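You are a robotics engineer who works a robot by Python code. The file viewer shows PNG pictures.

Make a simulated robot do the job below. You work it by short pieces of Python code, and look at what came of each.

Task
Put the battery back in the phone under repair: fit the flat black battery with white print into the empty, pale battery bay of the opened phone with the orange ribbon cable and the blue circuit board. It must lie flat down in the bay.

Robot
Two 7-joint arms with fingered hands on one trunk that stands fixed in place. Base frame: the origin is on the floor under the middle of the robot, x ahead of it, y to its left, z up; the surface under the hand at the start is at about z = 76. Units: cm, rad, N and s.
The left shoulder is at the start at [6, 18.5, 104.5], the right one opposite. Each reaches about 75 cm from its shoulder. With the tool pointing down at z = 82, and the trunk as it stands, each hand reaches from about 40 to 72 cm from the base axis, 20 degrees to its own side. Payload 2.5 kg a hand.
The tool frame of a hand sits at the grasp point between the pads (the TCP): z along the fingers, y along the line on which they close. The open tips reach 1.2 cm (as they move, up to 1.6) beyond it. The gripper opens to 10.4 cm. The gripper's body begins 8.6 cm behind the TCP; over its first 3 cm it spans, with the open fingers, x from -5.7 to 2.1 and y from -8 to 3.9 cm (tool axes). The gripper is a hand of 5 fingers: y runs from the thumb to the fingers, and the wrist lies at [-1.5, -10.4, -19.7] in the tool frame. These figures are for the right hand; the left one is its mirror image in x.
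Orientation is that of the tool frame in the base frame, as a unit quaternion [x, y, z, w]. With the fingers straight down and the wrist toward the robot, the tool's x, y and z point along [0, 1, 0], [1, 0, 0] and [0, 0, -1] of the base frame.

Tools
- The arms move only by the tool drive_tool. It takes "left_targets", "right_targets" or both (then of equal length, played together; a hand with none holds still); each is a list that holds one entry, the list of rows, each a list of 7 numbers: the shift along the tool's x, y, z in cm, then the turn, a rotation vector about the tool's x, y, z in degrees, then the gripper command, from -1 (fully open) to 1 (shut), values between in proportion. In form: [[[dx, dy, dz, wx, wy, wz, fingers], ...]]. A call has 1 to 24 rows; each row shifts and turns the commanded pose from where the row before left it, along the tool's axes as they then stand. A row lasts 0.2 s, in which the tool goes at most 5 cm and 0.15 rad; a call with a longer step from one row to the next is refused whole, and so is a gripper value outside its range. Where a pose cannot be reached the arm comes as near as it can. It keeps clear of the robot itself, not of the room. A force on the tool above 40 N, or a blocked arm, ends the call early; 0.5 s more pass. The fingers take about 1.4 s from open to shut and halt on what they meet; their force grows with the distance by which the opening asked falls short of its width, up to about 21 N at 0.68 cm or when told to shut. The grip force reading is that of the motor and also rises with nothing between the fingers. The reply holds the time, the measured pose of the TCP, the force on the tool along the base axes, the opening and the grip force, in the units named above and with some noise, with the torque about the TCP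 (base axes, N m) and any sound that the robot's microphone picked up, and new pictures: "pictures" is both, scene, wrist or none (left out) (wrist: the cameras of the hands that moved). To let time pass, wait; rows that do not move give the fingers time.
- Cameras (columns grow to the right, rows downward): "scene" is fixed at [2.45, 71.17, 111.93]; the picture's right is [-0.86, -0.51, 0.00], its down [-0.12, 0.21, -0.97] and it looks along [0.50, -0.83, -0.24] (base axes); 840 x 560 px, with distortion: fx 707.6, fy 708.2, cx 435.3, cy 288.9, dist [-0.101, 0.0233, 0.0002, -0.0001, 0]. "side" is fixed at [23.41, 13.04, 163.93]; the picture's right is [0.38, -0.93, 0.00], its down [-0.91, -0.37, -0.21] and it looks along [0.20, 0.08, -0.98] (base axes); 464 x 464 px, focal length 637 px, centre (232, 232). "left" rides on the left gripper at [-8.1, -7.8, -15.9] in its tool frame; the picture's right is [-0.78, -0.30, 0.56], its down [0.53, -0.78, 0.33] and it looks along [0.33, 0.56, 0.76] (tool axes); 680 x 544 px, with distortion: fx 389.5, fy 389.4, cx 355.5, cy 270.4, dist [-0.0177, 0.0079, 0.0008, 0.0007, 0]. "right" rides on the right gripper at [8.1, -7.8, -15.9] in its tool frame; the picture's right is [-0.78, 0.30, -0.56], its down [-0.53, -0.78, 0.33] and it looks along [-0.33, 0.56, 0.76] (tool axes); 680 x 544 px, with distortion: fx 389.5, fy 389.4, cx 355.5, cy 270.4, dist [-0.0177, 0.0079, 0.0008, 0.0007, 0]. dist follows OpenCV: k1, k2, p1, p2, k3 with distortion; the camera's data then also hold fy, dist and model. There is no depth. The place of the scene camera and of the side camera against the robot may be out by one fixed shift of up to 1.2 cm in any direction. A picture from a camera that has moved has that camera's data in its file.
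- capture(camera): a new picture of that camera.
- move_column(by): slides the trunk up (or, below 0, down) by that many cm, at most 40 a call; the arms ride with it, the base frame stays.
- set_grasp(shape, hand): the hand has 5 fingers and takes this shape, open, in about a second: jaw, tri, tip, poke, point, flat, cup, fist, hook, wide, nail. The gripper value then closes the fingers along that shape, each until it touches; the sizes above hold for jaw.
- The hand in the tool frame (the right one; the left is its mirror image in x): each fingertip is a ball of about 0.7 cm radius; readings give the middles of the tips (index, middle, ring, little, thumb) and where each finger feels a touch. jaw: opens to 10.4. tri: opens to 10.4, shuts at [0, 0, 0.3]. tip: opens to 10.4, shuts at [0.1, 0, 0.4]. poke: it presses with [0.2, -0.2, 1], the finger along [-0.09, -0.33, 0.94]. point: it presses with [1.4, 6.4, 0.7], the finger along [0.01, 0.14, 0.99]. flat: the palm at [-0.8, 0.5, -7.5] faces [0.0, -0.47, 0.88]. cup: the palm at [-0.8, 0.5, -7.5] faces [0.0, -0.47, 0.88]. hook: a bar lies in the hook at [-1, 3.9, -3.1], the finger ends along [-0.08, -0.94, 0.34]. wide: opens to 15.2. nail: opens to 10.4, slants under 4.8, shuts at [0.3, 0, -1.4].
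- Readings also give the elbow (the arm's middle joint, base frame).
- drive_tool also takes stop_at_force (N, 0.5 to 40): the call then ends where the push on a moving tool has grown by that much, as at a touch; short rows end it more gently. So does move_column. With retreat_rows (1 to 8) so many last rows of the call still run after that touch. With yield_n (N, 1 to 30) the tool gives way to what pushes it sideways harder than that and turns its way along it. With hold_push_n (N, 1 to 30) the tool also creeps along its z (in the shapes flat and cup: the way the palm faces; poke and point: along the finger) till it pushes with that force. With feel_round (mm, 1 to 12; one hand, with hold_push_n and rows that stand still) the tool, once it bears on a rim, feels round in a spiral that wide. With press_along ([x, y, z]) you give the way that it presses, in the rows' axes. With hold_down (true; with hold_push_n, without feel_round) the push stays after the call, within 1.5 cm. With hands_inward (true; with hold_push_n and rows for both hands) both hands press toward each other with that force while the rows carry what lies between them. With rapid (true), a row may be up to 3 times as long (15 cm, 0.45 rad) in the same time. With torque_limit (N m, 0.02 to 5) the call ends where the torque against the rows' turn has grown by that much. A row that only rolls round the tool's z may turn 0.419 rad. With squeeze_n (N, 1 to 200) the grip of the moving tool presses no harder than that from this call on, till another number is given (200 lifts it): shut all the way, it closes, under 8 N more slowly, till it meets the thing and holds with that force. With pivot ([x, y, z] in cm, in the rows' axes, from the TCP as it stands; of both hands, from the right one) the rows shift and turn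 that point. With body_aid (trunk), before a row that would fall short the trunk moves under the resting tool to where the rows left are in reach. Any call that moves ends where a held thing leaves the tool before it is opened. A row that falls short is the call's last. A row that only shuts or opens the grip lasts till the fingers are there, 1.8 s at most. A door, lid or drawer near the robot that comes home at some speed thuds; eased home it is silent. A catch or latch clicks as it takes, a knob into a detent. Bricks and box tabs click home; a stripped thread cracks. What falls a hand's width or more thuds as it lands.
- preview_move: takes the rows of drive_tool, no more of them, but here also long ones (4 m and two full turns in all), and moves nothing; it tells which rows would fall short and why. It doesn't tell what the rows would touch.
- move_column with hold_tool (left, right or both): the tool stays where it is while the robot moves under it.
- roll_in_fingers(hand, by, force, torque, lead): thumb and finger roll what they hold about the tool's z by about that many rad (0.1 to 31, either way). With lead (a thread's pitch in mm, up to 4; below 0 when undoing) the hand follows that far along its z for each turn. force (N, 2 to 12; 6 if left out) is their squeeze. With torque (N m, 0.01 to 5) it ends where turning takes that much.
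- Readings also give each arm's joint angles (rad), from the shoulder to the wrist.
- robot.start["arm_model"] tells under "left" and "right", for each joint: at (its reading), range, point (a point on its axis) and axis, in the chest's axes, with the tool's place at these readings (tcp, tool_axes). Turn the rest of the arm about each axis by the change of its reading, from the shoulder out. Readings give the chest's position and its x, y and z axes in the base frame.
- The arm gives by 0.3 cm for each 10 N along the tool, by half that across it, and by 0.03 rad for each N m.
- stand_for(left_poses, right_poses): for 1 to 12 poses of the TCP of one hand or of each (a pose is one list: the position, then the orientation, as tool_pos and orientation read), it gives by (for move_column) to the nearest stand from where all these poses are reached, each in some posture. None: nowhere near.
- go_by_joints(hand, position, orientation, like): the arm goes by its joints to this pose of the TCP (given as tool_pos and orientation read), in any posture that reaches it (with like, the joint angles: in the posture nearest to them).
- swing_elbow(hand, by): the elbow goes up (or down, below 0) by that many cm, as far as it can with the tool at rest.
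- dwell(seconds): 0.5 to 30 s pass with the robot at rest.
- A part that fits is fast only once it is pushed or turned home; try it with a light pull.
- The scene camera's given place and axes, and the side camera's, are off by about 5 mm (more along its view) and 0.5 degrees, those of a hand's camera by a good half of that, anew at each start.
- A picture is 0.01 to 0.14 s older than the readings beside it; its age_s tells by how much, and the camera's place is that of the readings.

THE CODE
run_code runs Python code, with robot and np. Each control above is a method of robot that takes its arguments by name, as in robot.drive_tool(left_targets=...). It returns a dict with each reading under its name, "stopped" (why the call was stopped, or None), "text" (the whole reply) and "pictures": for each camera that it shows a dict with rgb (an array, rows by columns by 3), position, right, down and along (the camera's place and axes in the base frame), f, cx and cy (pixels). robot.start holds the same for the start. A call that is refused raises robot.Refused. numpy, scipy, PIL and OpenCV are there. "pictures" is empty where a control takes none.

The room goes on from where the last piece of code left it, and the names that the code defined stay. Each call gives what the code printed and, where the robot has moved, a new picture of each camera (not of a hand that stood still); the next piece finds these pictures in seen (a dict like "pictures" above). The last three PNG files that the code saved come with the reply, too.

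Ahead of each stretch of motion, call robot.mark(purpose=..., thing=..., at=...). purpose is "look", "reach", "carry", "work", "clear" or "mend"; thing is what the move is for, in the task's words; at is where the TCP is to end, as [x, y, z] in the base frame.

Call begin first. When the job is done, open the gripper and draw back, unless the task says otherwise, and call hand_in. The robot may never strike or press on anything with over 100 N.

Request:
begin()

```text
The code runs in /workdir/runs/start0.
t: 0.0
left_tool_pos: [34.7, 29.7, 104.97]
left_orientation: [0.707, 0.707, -0.001, 0.0]
left_force: [-0.8, -0.2, 0.4]
left_moment: [0.02, -0.02, 0.02]
left_width: 10.35
left_finger_force: 0.0
left_shape: jaw
left_fingertips: [[-0.57, 5.81, 0.25], [1.15, 5.93, 0.34], [2.74, 5.97, 0.02], [4.28, 5.72, -1.93], [-0.03, -5.87, 0.17]]
left_joint angles: [0.213, 1.812, 0.524, 2.093, 1.798, -1.529, 0.628]
left_elbow: [5.95, 44.33, 112.1]
right_tool_pos: [54.03, -5.42, 107.36]
right_orientation: [0.706, 0.708, 0.0, 0.0]
right_force: [0.2, -0.8, -0.4]
right_moment: [-0.01, -0.01, -0.03]
right_width: 10.4
right_finger_force: 0.0
right_shape: jaw
right_fingertips: [[0.57, 5.81, 0.3], [-1.14, 5.9, 0.35], [-2.85, 5.91, -0.05], [-4.31, 5.69, -1.92], [0.0, -5.88, 0.19]]
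right_joint angles: [1.946, 0.318, -1.269, 1.236, -1.887, 1.682, -2.279]
right_elbow: [30.33, -24.77, 114.71]
trunk travel left (down, up): [-60.0, 25.0]
chest position: [0.31, 0.17, 104.38]
chest axes: [[1.0, -0.0002, -0.0033], [0.0002, 1.0, -0.0014], [0.0033, 0.0014, 1.0]]
at 0 s; pictures: scene, right, left, side
```

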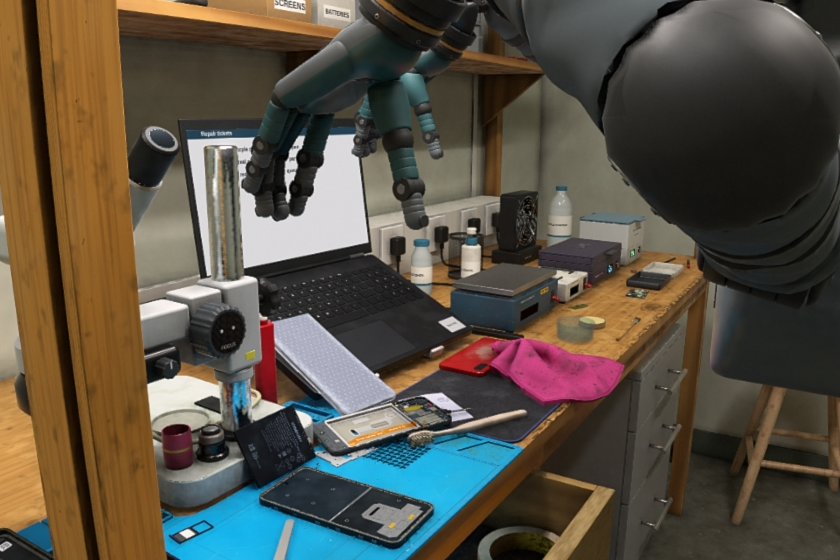

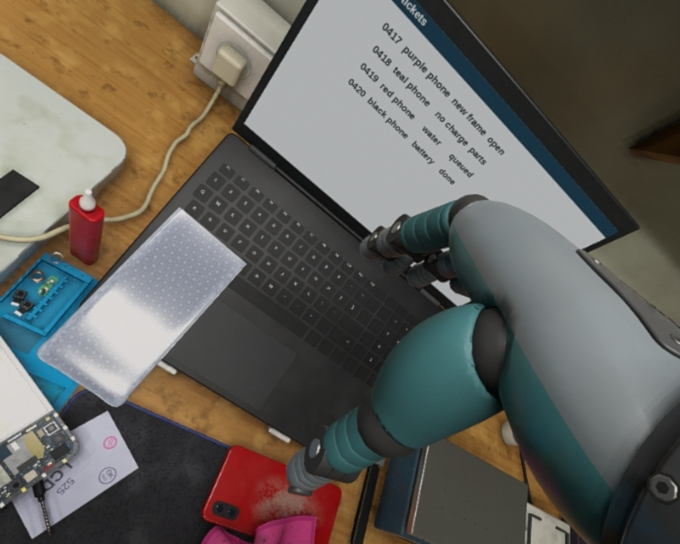

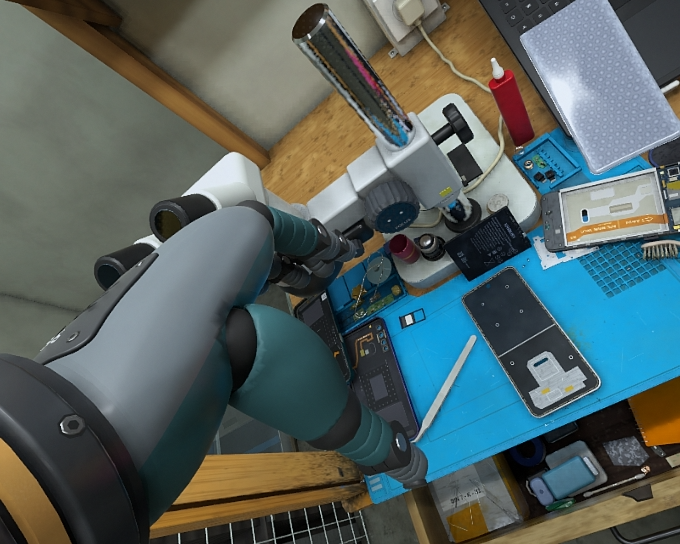

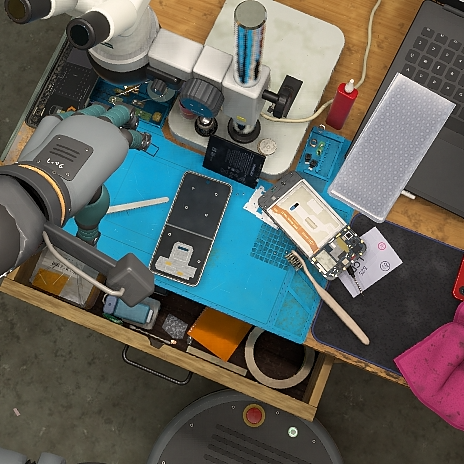

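```python
import numpy as np, cv2
from PIL import Image
S=robot.start
print(S.keys())
for k,v in S['pictures'].items():
    print(k,{a:(b if a!='rgb' else b.shape) for a,b in v.items()})
print(S['arm_model'])
def crop(p,box,s,name,grid=None,gam=1.0):
    im=p['rgb'] if isinstance(p,dict) else p
    x0,y0,x1,y1=box
    c=im[y0:y1,x0:x1]
    if gam!=1.0:
        c=(255*(c/255.)**gam).astype(np.uint8)
    c=cv2.resize(c,None,fx=s,fy=s,interpolation=cv2.INTER_CUBIC)
    c=c.copy()
    if grid:
        for x in range((x0+grid-1)//grid*grid,x1,grid):
            X=int((x-x0+0.5)*s); cv2.line(c,(X,0),(X,10),(255,255,0),1); cv2.putText(c,str(x),(X+2,20),cv2.FONT_HERSHEY_SIMPLEX,0.4,(255,255,0),1)
        for y in range((y0+grid-1)//grid*grid,y1,grid):
            Y=int((y-y0+0.5)*s); cv2.line(c,(0,Y),(10,Y),(255,255,0),1); cv2.putText(c,str(y),(12,Y+4),cv2.FONT_HERSHEY_SIMPLEX,0.4,(255,255,0),1)
    Image.fromarray(c).save(name)
    return c
P0=S['pictures']
crop(P0['scene'],(210,360,490,550),4,'a.png',20)
crop(P0['left'],(420,130,680,330),4,'b.png',20)
crop(P0['side'],(180,110,400,310),5,'c.png',20)
```

```text
dict_keys(['stopped', 'text', 't', 'left_tool_pos', 'left_orientation', 'left_force', 'left_moment', 'left_width', 'left_finger_force', 'left_shape', 'left_fingertips', 'left_joint angles', 'left_elbow', 'right_tool_pos', 'right_orientation', 'right_force', 'right_moment', 'right_width', 'right_finger_force', 'right_shape', 'right_fingertips', 'right_joint angles', 'right_elbow', 'trunk travel left (down, up)', 'chest position', 'chest axes', 'pictures', 'arm_model'])
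scene {'position': array([  2.45,  71.17, 111.93]), 'right': array([-0.8593, -0.5115,  0.    ]), 'down': array([-0.1231,  0.2067, -0.9706]), 'along': array([ 0.4965, -0.8341, -0.2406]), 'f': 707.6, 'cx': 435.3, 'cy': 288.9, 'fy': 708.2, 'dist': array([-1.01e-01,  2.33e-02,  2.00e-04, -1.00e-04,  0.00e+00]), 'model': 'radial', 'age_s': 0.039, 'rgb': (560, 840, 3)}
right {'position': array([ 46.17,   2.73, 123.5 ]), 'right': array([ 0.2969, -0.776 ,  0.5565]), 'down': array([-0.7779, -0.5346, -0.3303]), 'along': array([ 0.5538, -0.3349, -0.7623]), 'f': 389.5, 'cx': 355.5, 'cy': 270.4, 'fy': 389.4, 'dist': array([-0.0177,  0.0079,  0.0008,  0.0007,  0.    ]), 'model': 'radial', 'age_s': 0.036, 'rgb': (544, 680, 3)}
left {'position': array([ 26.93,  21.58, 120.78]), 'right': array([-0.2979, -0.7763, -0.5556]), 'down': array([-0.7772,  0.5351, -0.3309]), 'along': array([ 0.5542,  0.3332, -0.7628]), 'f': 389.5, 'cx': 355.5, 'cy': 270.4, 'fy': 389.4, 'dist': array([-0.0177,  0.0079,  0.0008,  0.0007,  0.    ]), 'model': 'radial', 'age_s': 0.04, 'rgb': (544, 680, 3)}
side {'position': array([ 23.41,  13.04, 163.93]), 'right': array([ 0.3756, -0.9268,  0.    ]), 'down': array([-0.906 , -0.3672, -0.2104]), 'along': array([ 0.195 ,  0.079 , -0.9776]), 'f': 637.4, 'cx': 232.0, 'cy': 232.0, 'age_s': 0.038, 'rgb': (464, 464, 3)}
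{'left': {'at': [0.21345, 1.81078, 0.52377, 2.09317, 1.79734, -1.52926, 0.62814], 'range': [[-1.15192, 2.96706], [-0.40143, 2.56563], [-2.56563, 2.56563], [0.03491, 2.51327], [-2.86234, 2.86234], [-2.00713, 2.00713], [-3.00197, 3.00197]], 'point': [[5.66, 12.33, 0.03], [5.66, 18.35, 0.04], [5.24, 26.22, 1.93], [5.76, 44.33, 7.67], [11.86, 41.09, 12.45], [23.44, 30.89, 20.35], [26.78, 30.9, 15.98]], 'axis': [[0.0, -1.0, -0.0014], [0.9766, -0.0003, 0.215], [0.0511, -0.971, -0.2335], [0.6693, 0.2068, -0.7137], [-0.6679, 0.5883, -0.4559], [-0.4676, -0.8082, -0.358], [-0.6063, -0.0015, 0.7953]], 'slides': [False, False, False, False, False, False, False], 'tcp': [34.0, 29.43, 0.68], 'tool_axes': [[0.0003, 1.0, 0.0021], [1.0, -0.0003, 0.0056], [0.0056, 0.0021, -1.0]]}, 'right': {'at': [1.94691, 0.31695, -1.26903, 1.23657, -1.88635, 1.68215, -2.27853], 'range': [[-1.15192, 2.96706], [-0.40143, 2.56563], [-2.56563, 2.56563], [0.03491, 2.51327], [-2.86234, 2.86234], [-2.00713, 2.00713], [-3.00197, 3.00197]], 'point': [[5.66, -12.63, 0.0], [5.66, -18.65, -0.01], [12.81, -21.17, 2.84], [29.82, -25.26, 10.25], [35.03, -20.29, 14.59], [42.77, -7.21, 22.94], [46.1, -7.21, 18.56]], 'axis': [[0.0, -1.0, -0.0014], [0.3703, 0.0013, -0.9289], [0.8826, -0.3121, 0.3515], [-0.4396, -0.2836, 0.8522], [0.4467, 0.7541, 0.4814], [-0.6043, 0.6511, -0.4592], [0.606, 0.0014, -0.7954]], 'slides': [False, False, False, False, False, False, False], 'tcp': [53.32, -5.68, 3.27], 'tool_axes': [[0.0001, 1.0, 0.0019], [1.0, -0.0001, 0.0053], [0.0053, 0.0019, -1.0]]}}
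at 0 s; pictures: a.png, b.png, c.png
```

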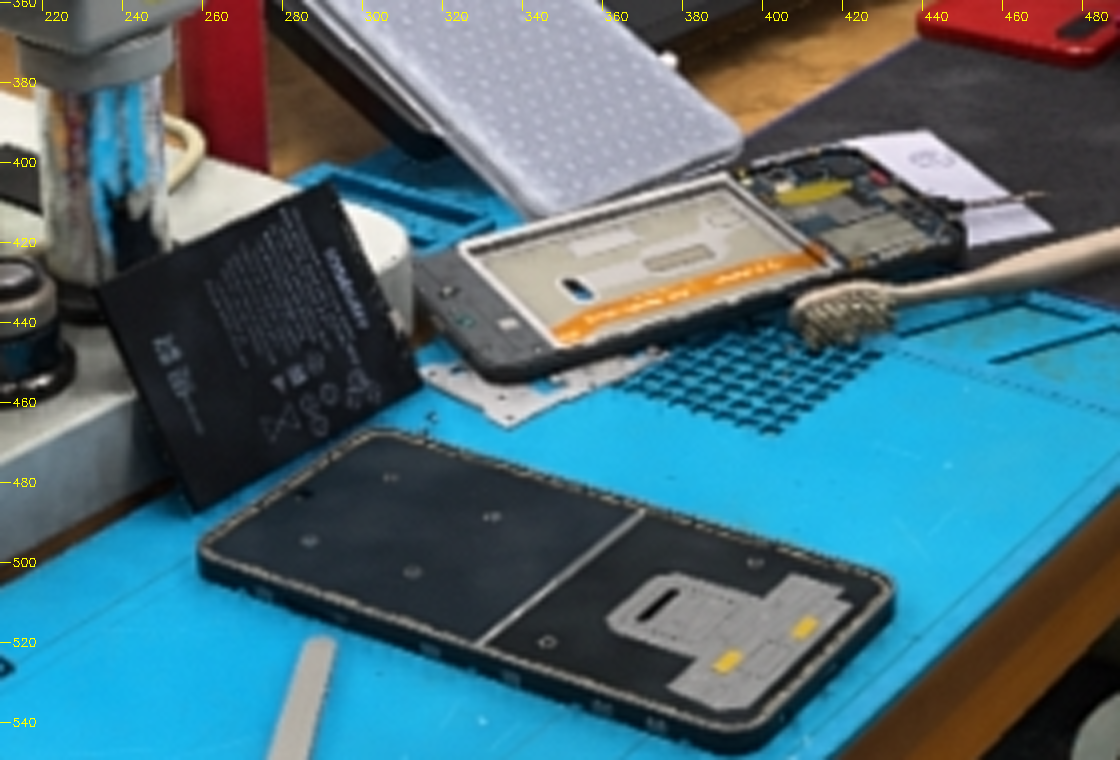

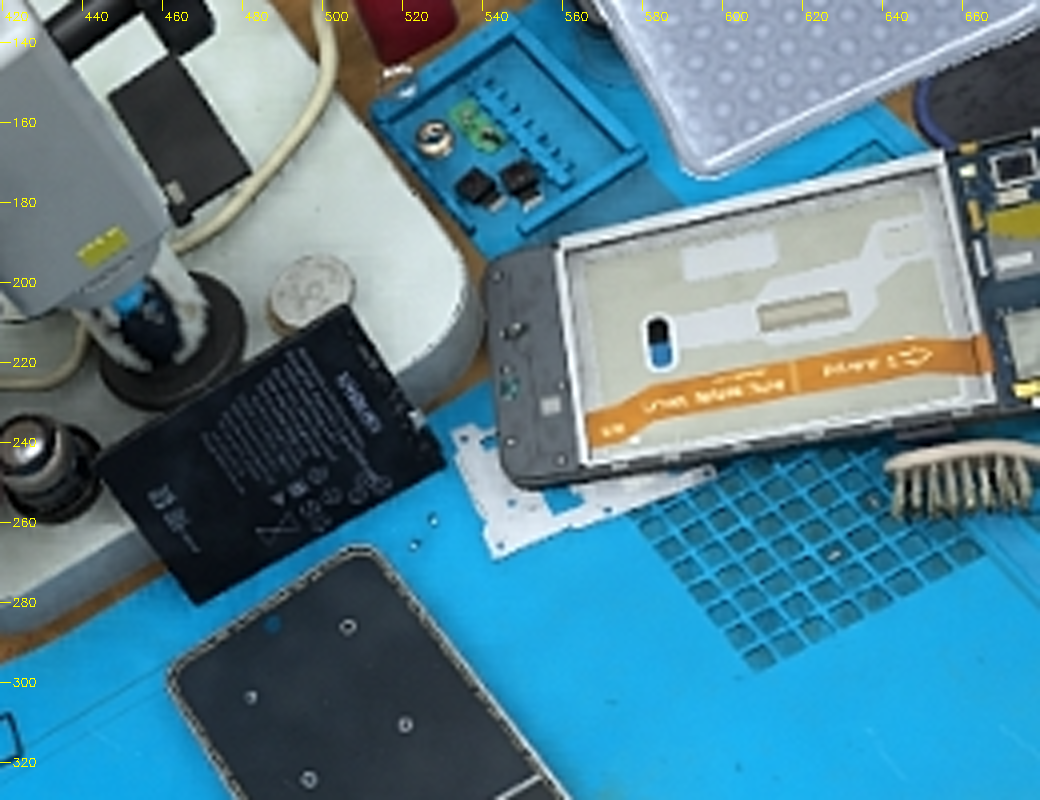

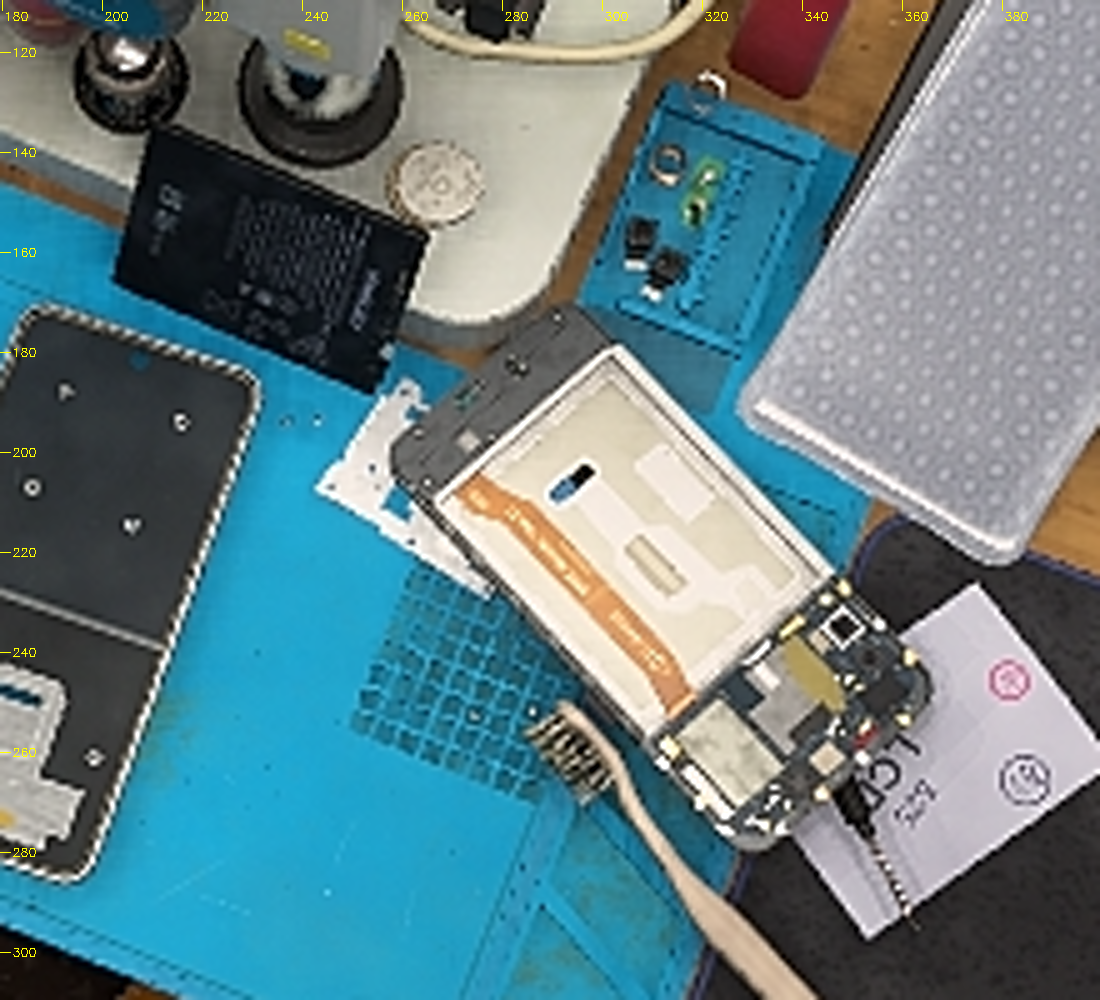

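```python
crop(P0['scene'],(222,395,330,495),10,'a.png',10,0.6)
crop(P0['left'],(435,195,545,290),10,'b.png',10,0.6)
crop(P0['side'],(192,125,276,197),13,'c.png',10,0.6)
```

```text
at 0 s; pictures: a.png, b.png, c.png
```

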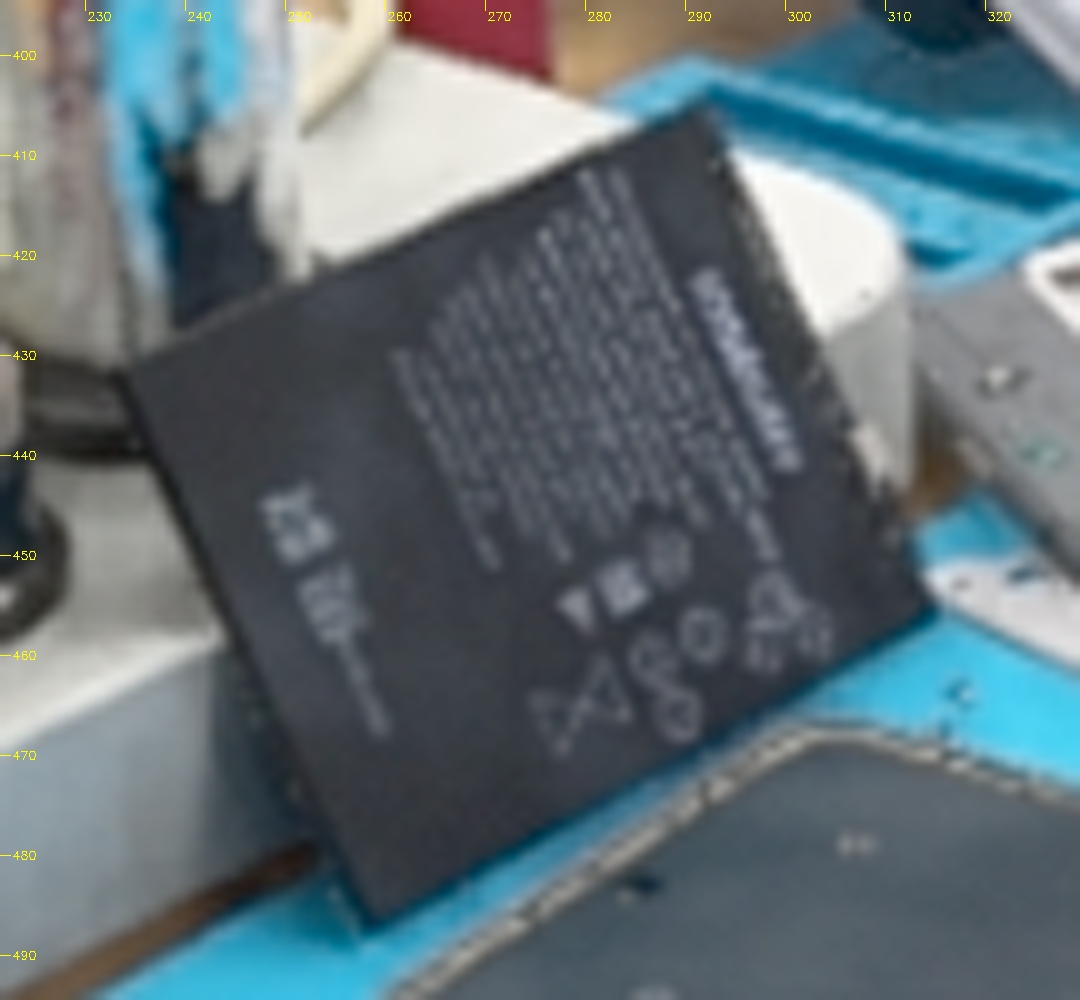

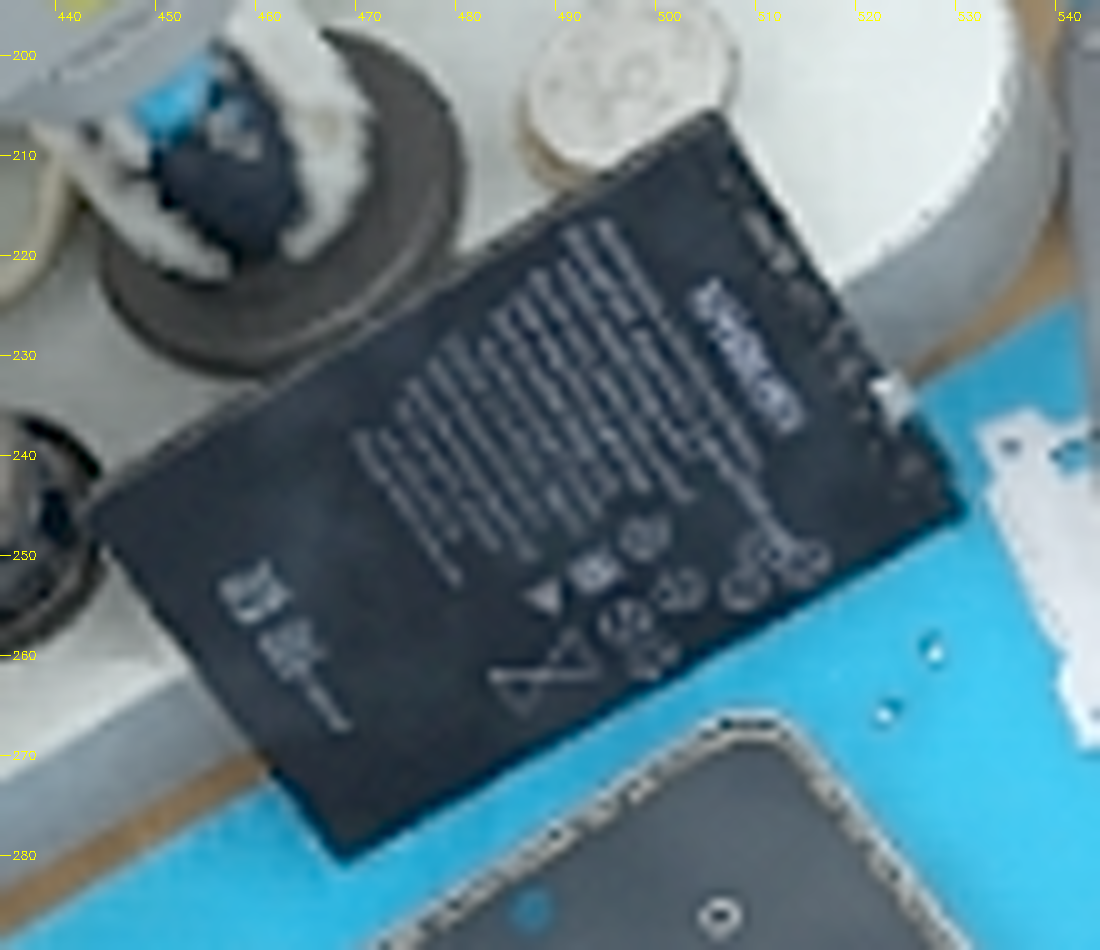

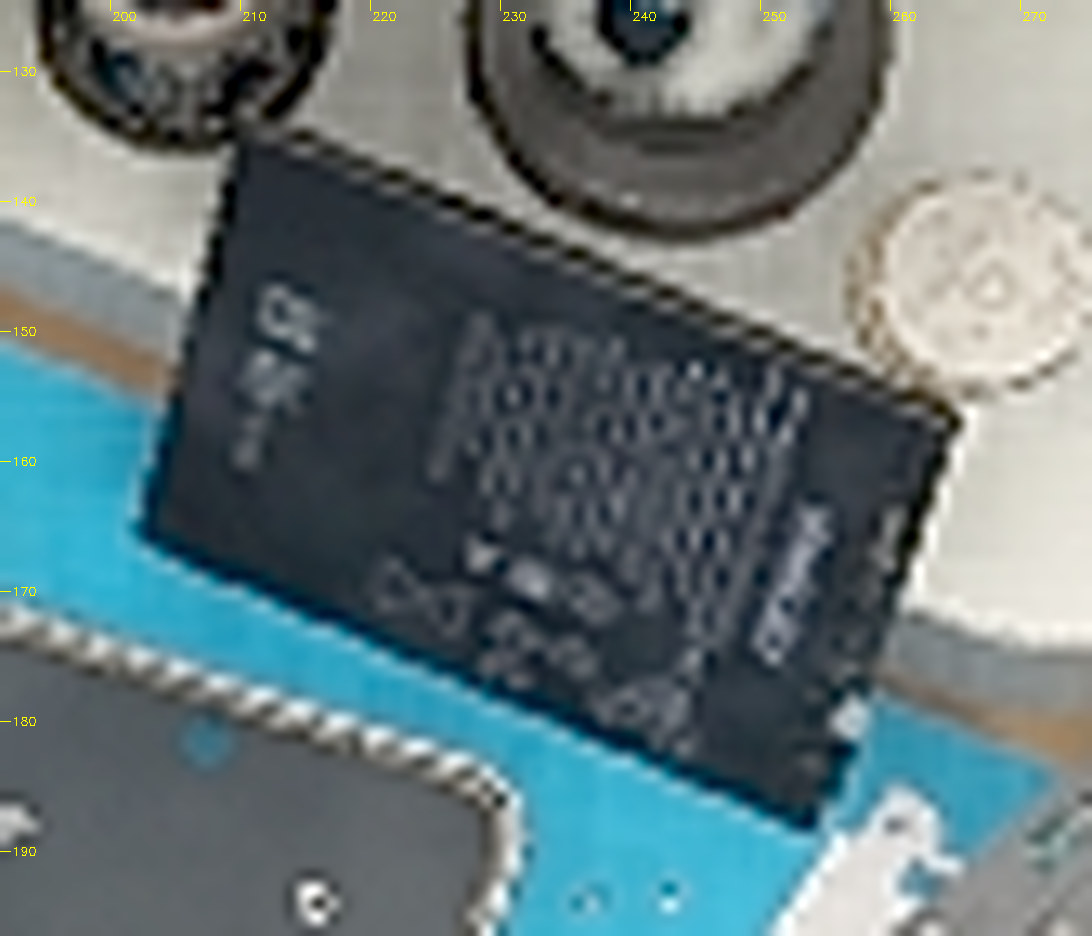

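```python
crop(P0['scene'],(305,385,465,470),8,'a.png',10)
crop(P0['left'],(535,155,680,260),9,'b.png',10)
crop(P0['side'],(252,165,372,285),9,'c.png',10)
```

```text
at 0 s; pictures: a.png, b.png, c.png
```

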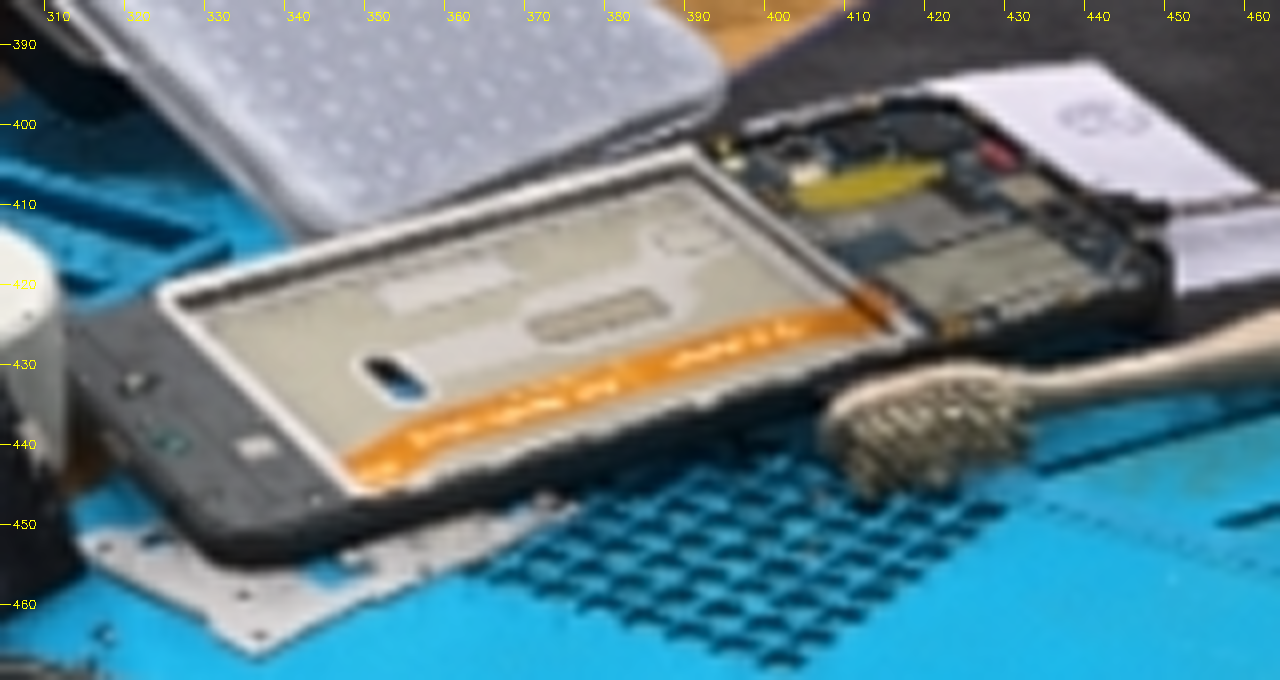

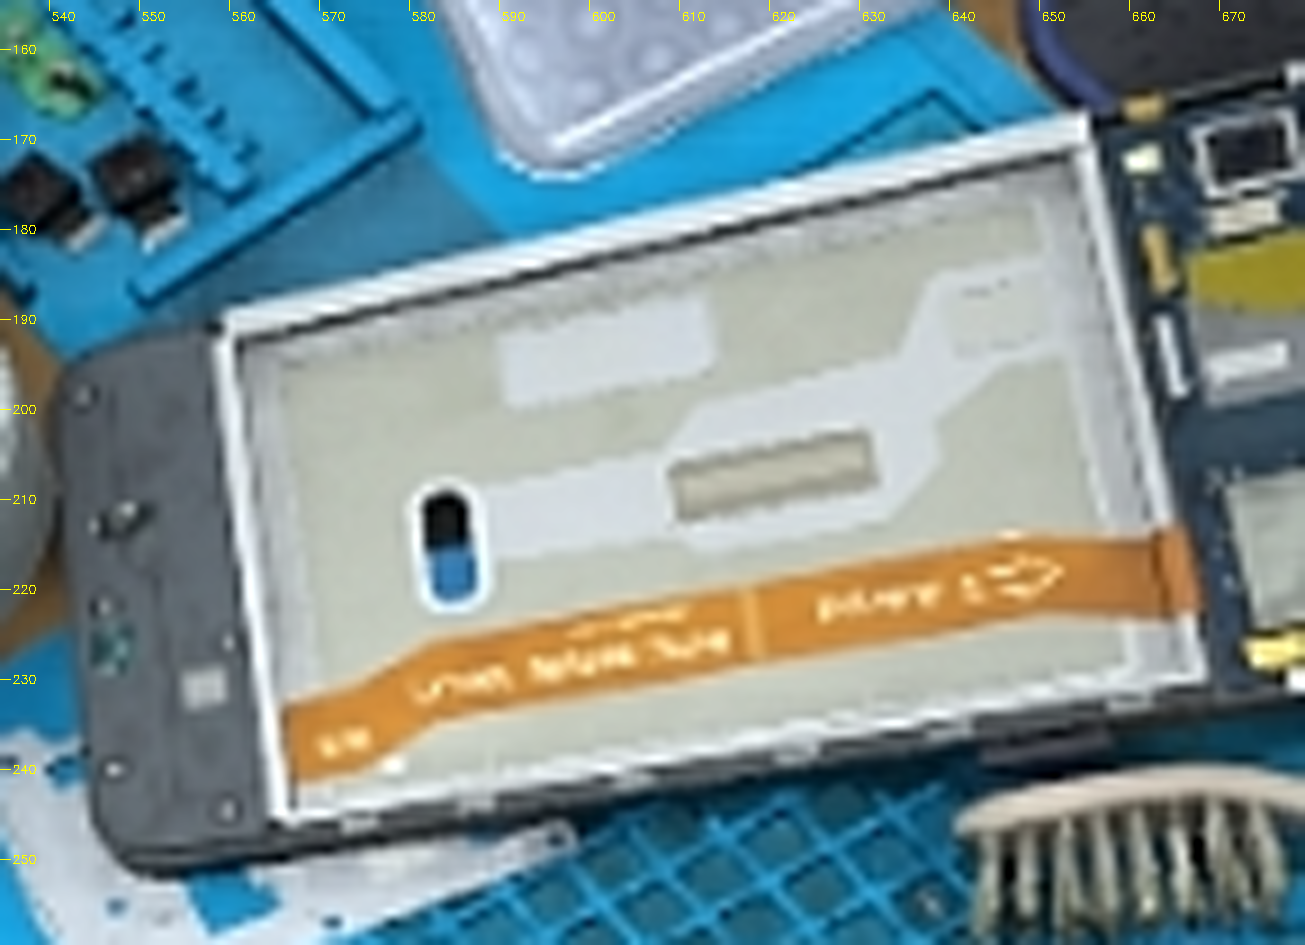

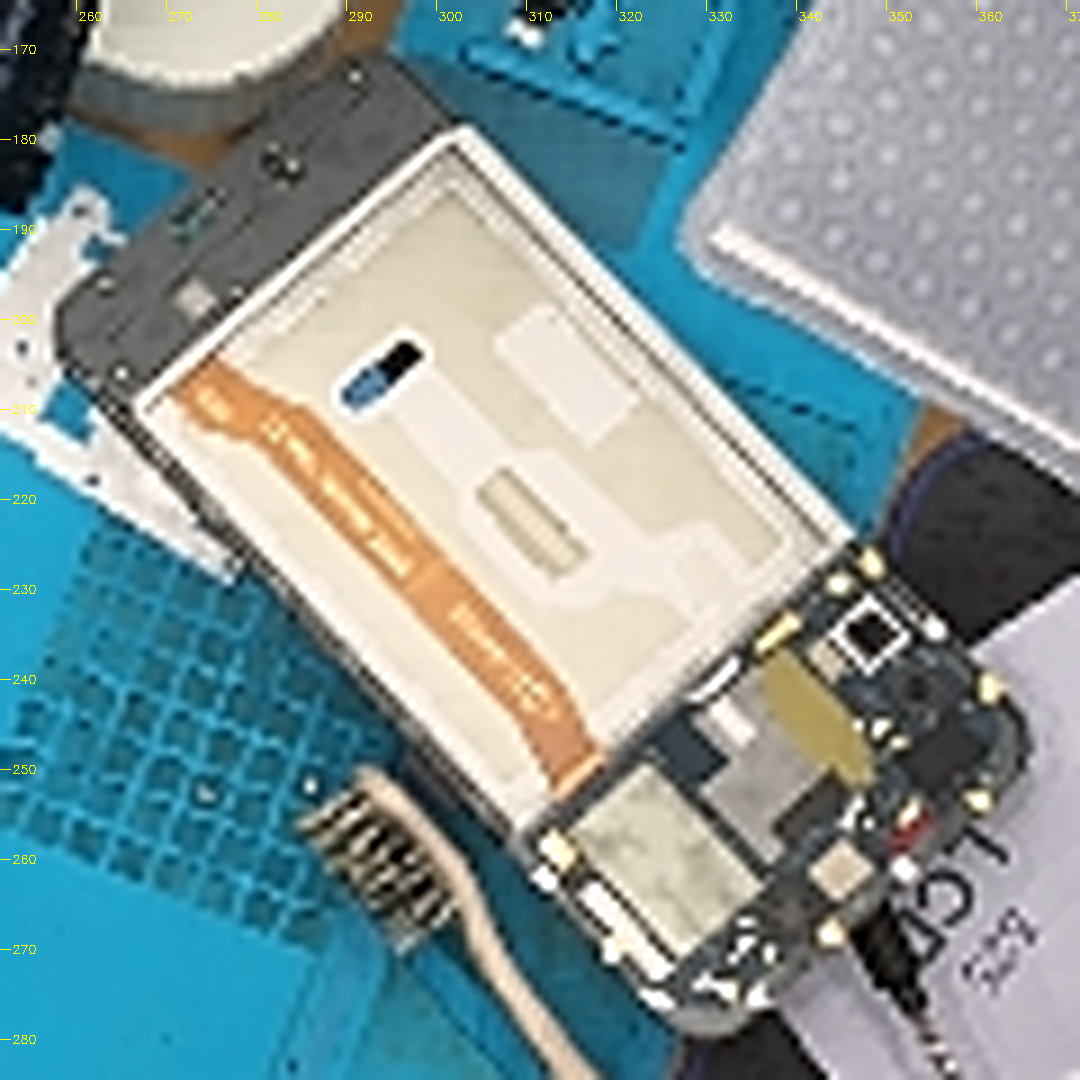

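```python
from scipy.spatial.transform import Rotation as Rot
from scipy.optimize import least_squares
def camR(p): 
    R=np.array([p['right'],p['down'],p['along']],float)
    U,_,Vt=np.linalg.svd(R); return U@Vt
def proj(p,X):
    X=np.atleast_2d(np.asarray(X,float))
    c=(X-p['position'])@camR(p).T
    x=c[:,0]/c[:,2]; y=c[:,1]/c[:,2]
    if 'dist' in p and p['dist'] is not None:
        k1,k2,p1,p2,k3=p['dist']; r2=x*x+y*y
        k=1+k1*r2+k2*r2*r2+k3*r2**3
        x,y=x*k+2*p1*x*y+p2*(r2+2*x*x), y*k+p1*(r2+2*y*y)+2*p2*x*y
    return np.stack([p['f']*x+p['cx'],p.get('fy',p['f'])*y+p['cy']],1)
def ray(p,uv):
    K=np.array([[p['f'],0,p['cx']],[0,p.get('fy',p['f']),p['cy']],[0,0,1.]])
    d=np.array(p.get('dist',np.zeros(5)),float)
    n=cv2.undistortPoints(np.array([[uv]],float),K,d)[0,0]
    v=camR(p).T@np.array([n[0],n[1],1.]); return v/np.linalg.norm(v)
def onz(p,uv,z):
    r=ray(p,uv); return p['position']+r*(z-p['position'][2])/r[2]
def tri(obs):
    A=np.zeros((3,3));b=np.zeros(3)
    for p,uv in obs:
        r=ray(p,uv);M=np.eye(3)-np.outer(r,r);A+=M;b+=M@p['position']
    X=np.linalg.solve(A,b)
    return X,[np.round(proj(p,X)[0]-uv,1) for p,uv in obs]
def px(o,s,X,Y): return np.array([o[0]+X/s-0.5,o[1]+Y/s-0.5])
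pts={}
def add(n,**k): pts[n]=k
a=lambda X,Y:px((222,395),10,X,Y); b=lambda X,Y:px((435,195),10,X,Y); c=lambda X,Y:px((192,125),13,X,Y)
add('bTL',scene=a(125,372),left=b(90,510),side=c(240,135))
add('bTR',scene=a(708,105),left=b(716,118),side=c(960,425))
add('bBR',scene=a(938,612),left=b(966,512),side=c(815,828))
add('bBL',scene=a(378,925),left=b(342,866),side=c(140,535))
add('bsq',scene=a(622,587),left=b(594,570),side=c(528,575))
add('btri',scene=a(578,607),left=b(546,598),side=c(480,555))
add('bqr',scene=a(297,522),left=b(252,594),side=c(287,317))
add('scr1',scene=a(962,692),left=b(932,650),side=c(670,895))
add('bluedot',scene=a(643,884),left=b(532,908),side=c(207,742))
a=lambda X,Y:px((305,385),8,X,Y); b=lambda X,Y:px((535,155),9,X,Y); c=lambda X,Y:px((252,165),9,X,Y)
add('A',scene=a(155,290),left=b(217,315),side=c(463,124))
add('B',scene=a(692,143),left=b(1088,113),side=c(853,540))
add('C',scene=a(925,340),left=b(1205,682),side=c(518,836))
add('D',scene=a(355,497),left=b(277,825),side=c(132,405))
add('sq',scene=a(256,447),left=b(204,686),side=c(196,299))
add('pillk',scene=a(380,367),left=b(446,517),side=c(404,355))
add('pillb',scene=a(404,387),left=b(452,577),side=c(362,393))
add('rect',scene=a(597,316),left=b(772,476),side=c(531,523))
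add('patch',scene=a(446,283),left=b(606,350),side=c(566,374))
add('green',scene=a(168,440),left=b(110,648),side=c(189,222))
a=lambda X,Y:px((210,360),4,X,Y); b=lambda X,Y:px((420,130),4,X,Y); c=lambda X,Y:px((180,110),5,X,Y)
add('s1',scene=a(390,477),left=b(348,626),side=c(181,422))
add('s2',scene=a(310,541),left=b(251,697),side=c(66,391))
add('s3',scene=a(491,517),left=b(405,724),side=c(132,525))
add('s4',scene=a(412,572),left=b(309,778),side=c(32,487))
add('plate',scene=a(510,417),left=b(500,546),side=c(331,487))
for n,k in pts.items():
    X,e=tri([(P0[c_],uv) for c_,uv in k.items()]); print(n,X.round(2),e)
crop(P0['right'],(0,320,160,544),5,'a.png',10)
crop(P0['scene'],(100,100,400,540),2.5,'b.png',20)
crop(P0['side'],(100,0,360,200),4,'c.png',20)
```

```text
bTL [51.1  27.34 82.07] [array([1.7, 0.8]), array([-2.6, -0.2]), array([1. , 0.5])]
bTR [50.9  19.3  82.03] [array([0.5, 0.4]), array([-1.5, -0.7]), array([0.2, 0.8])]
bBR [47.79 19.46 77.  ] [array([1.5, 0.4]), array([-2.1, -0.4]), array([0.5, 0.3])]
bBL [48.06 27.5  77.06] [array([1.6, 0.7]), array([-2.4, -0.6]), array([0.6, 0.6])]
bsq [48.78 23.17 78.64] [array([1.1, 0.4]), array([-2.3, -0. ]), array([0.9, 0.6])]
btri [48.8  23.76 78.66] [array([1.4, 0.5]), array([-2.2, -0.2]), array([0.7, 0.5])]
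bqr [49.94 26.41 80.41] [array([1.2, 0.6]), array([-2.2, -0.2]), array([0.8, 0.6])]
scr1 [46.53 20.62 76.96] [array([1.3, 0.3]), array([-2., -0.]), array([0.7, 0.3])]
bluedot [46.14 25.85 77.33] [array([1.4, 0.4]), array([-2.3,  0.1]), array([1. , 0.4])]
A [51.46 13.6  77.89] [array([0.7, 0.2]), array([-1.3, -0.2]), array([0.3, 0.2])]
B [47.46  5.76 78.2 ] [array([1. , 0.1]), array([-1.,  0.]), array([ 0.1, -0.3])]
C [41.38  8.85 77.68] [array([ 1.2, -0. ]), array([-1.2,  0.5]), array([ 0.4, -0.6])]
D [45.41 16.74 77.54] [array([1.4, 0.3]), array([-2. , -0.3]), array([0.4, 0.2])]
sq [47.35 16.43 77.65] [array([1.2, 0.2]), array([-1.8, -0. ]), array([0.5, 0.2])]
pillk [47.76 13.13 77.4 ] [array([1.1, 0.3]), array([-1.8, -0.4]), array([0.3, 0.3])]
pillb [47.   13.53 77.45] [array([1.4, 0.2]), array([-1.7, -0.1]), array([ 0.3, -0.1])]
rect [45.99 10.36 77.54] [array([1. , 0.1]), array([-1.6, -0.1]), array([0.3, 0.1])]
patch [48.4 10.7 77.6] [array([1.1, 0.2]), array([-1.5, -0.1]), array([0.3, 0. ])]
green [48.43 16.98 77.7 ] [array([1.1, 0.3]), array([-1.8, -0.2]), array([0.4, 0.3])]
s1 [44.92 24.11 77.32] [array([1.6, 0.4]), array([-2.2, -0. ]), array([0.8, 0.2])]
s2 [44.54 27.44 77.31] [array([1.5, 0.5]), array([-2.3, -0. ]), array([0.9, 0.3])]
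s3 [41.67 24.24 77.27] [array([1.5, 0.3]), array([-2.3,  0.1]), array([0.9, 0.2])]
s4 [41.62 27.21 77.3 ] [array([1.5, 0.3]), array([-2.5,  0.3]), array([1.2, 0.3])]
plate [44.84 19.56 76.95] [array([1.2, 0.2]), array([-1.7, -0. ]), array([0.5, 0.1])]
at 0 s; pictures: a.png, b.png, c.png
```

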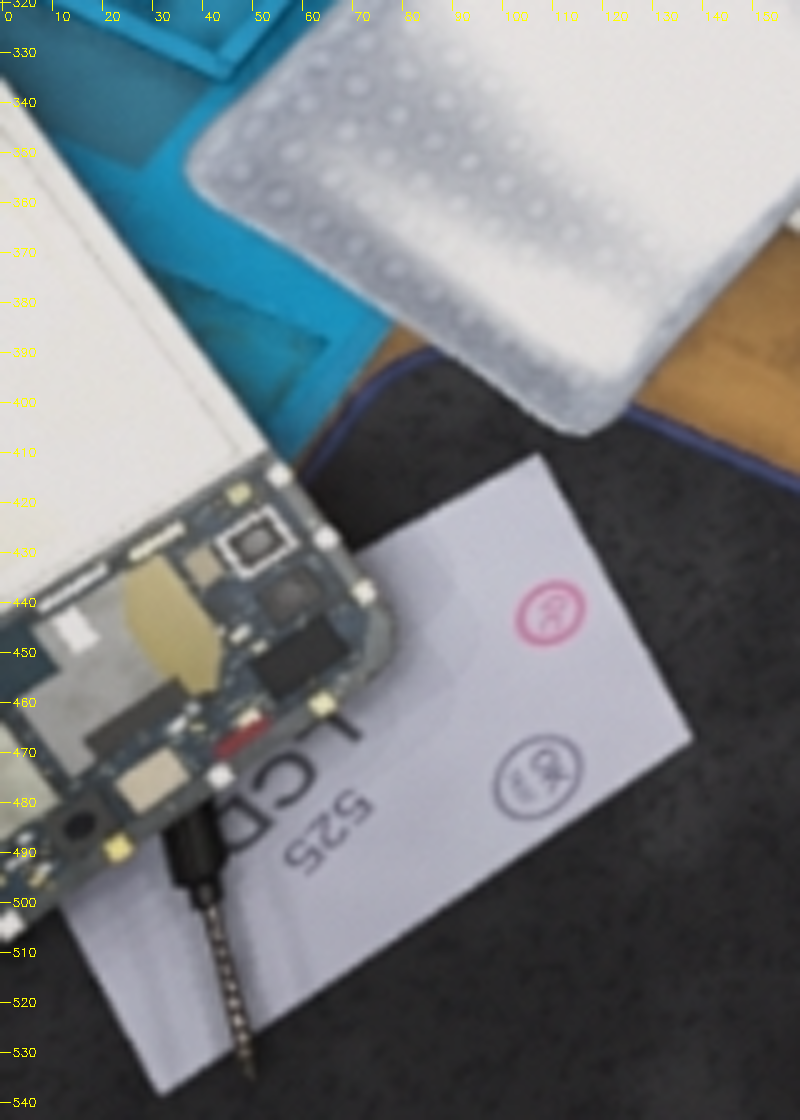

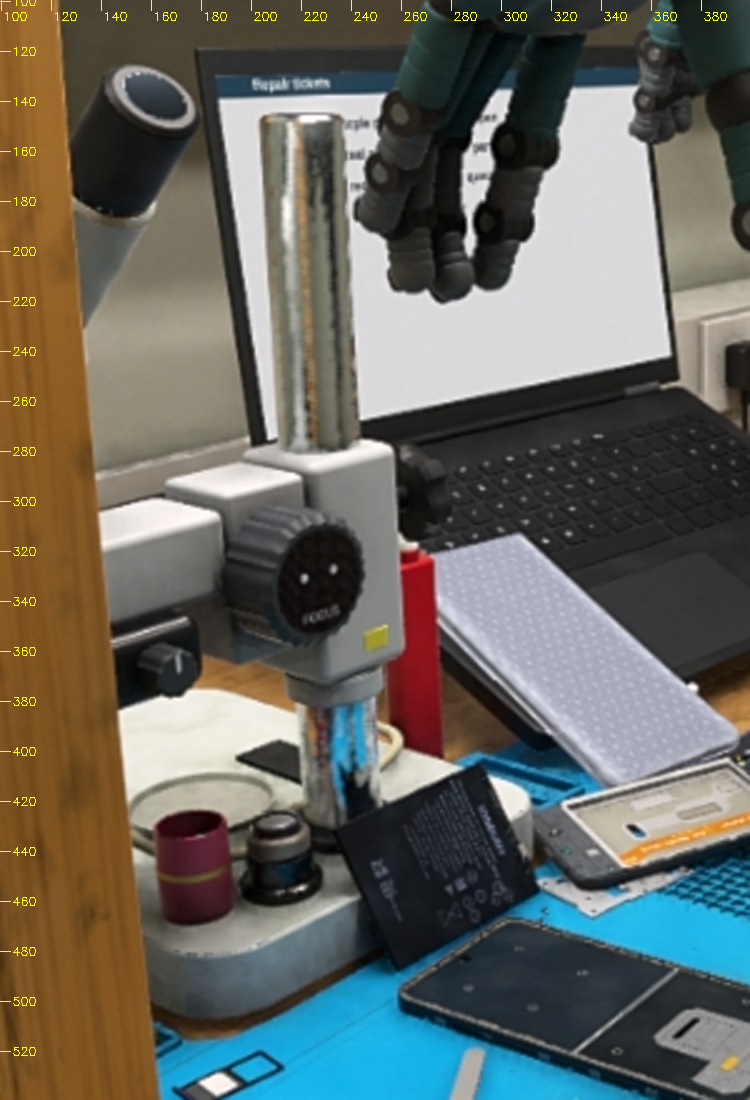

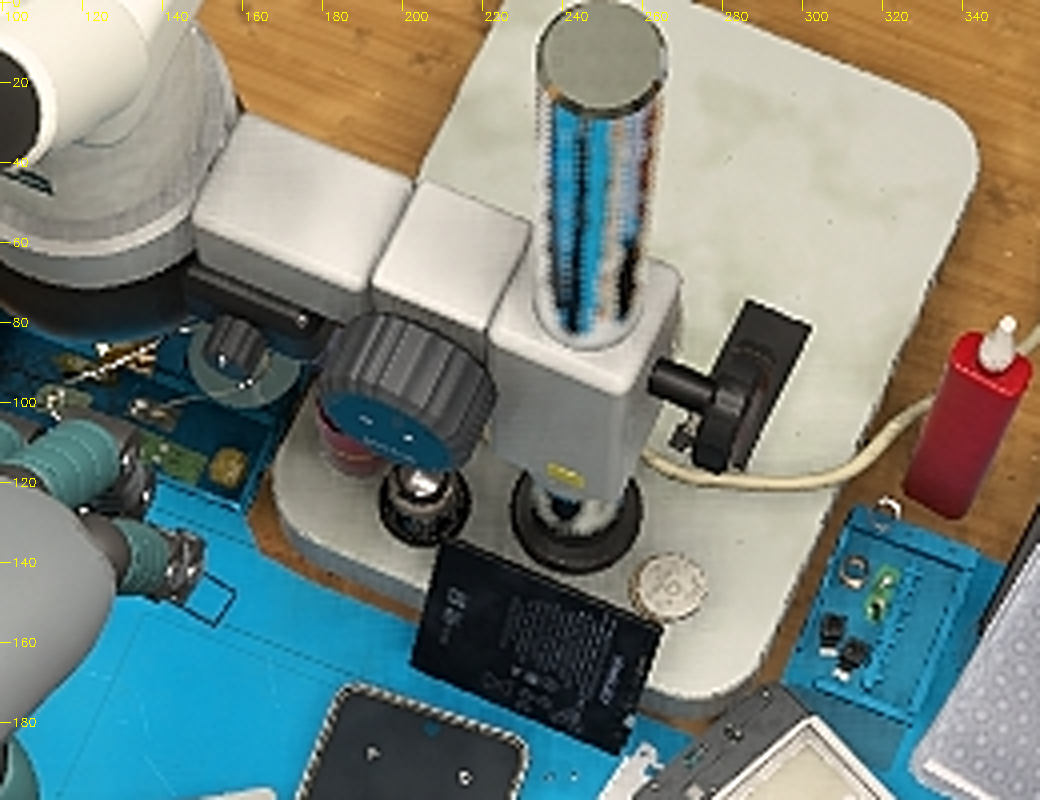

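```python
crop(P0['left'],(280,0,560,310),3.6,'a.png',20)
crop(P0['scene'],(140,270,330,520),4.4,'b.png',10)
crop(P0['side'],(300,160,440,320),7,'c.png',10)
```

```text
at 0 s; pictures: a.png, b.png, c.png
```

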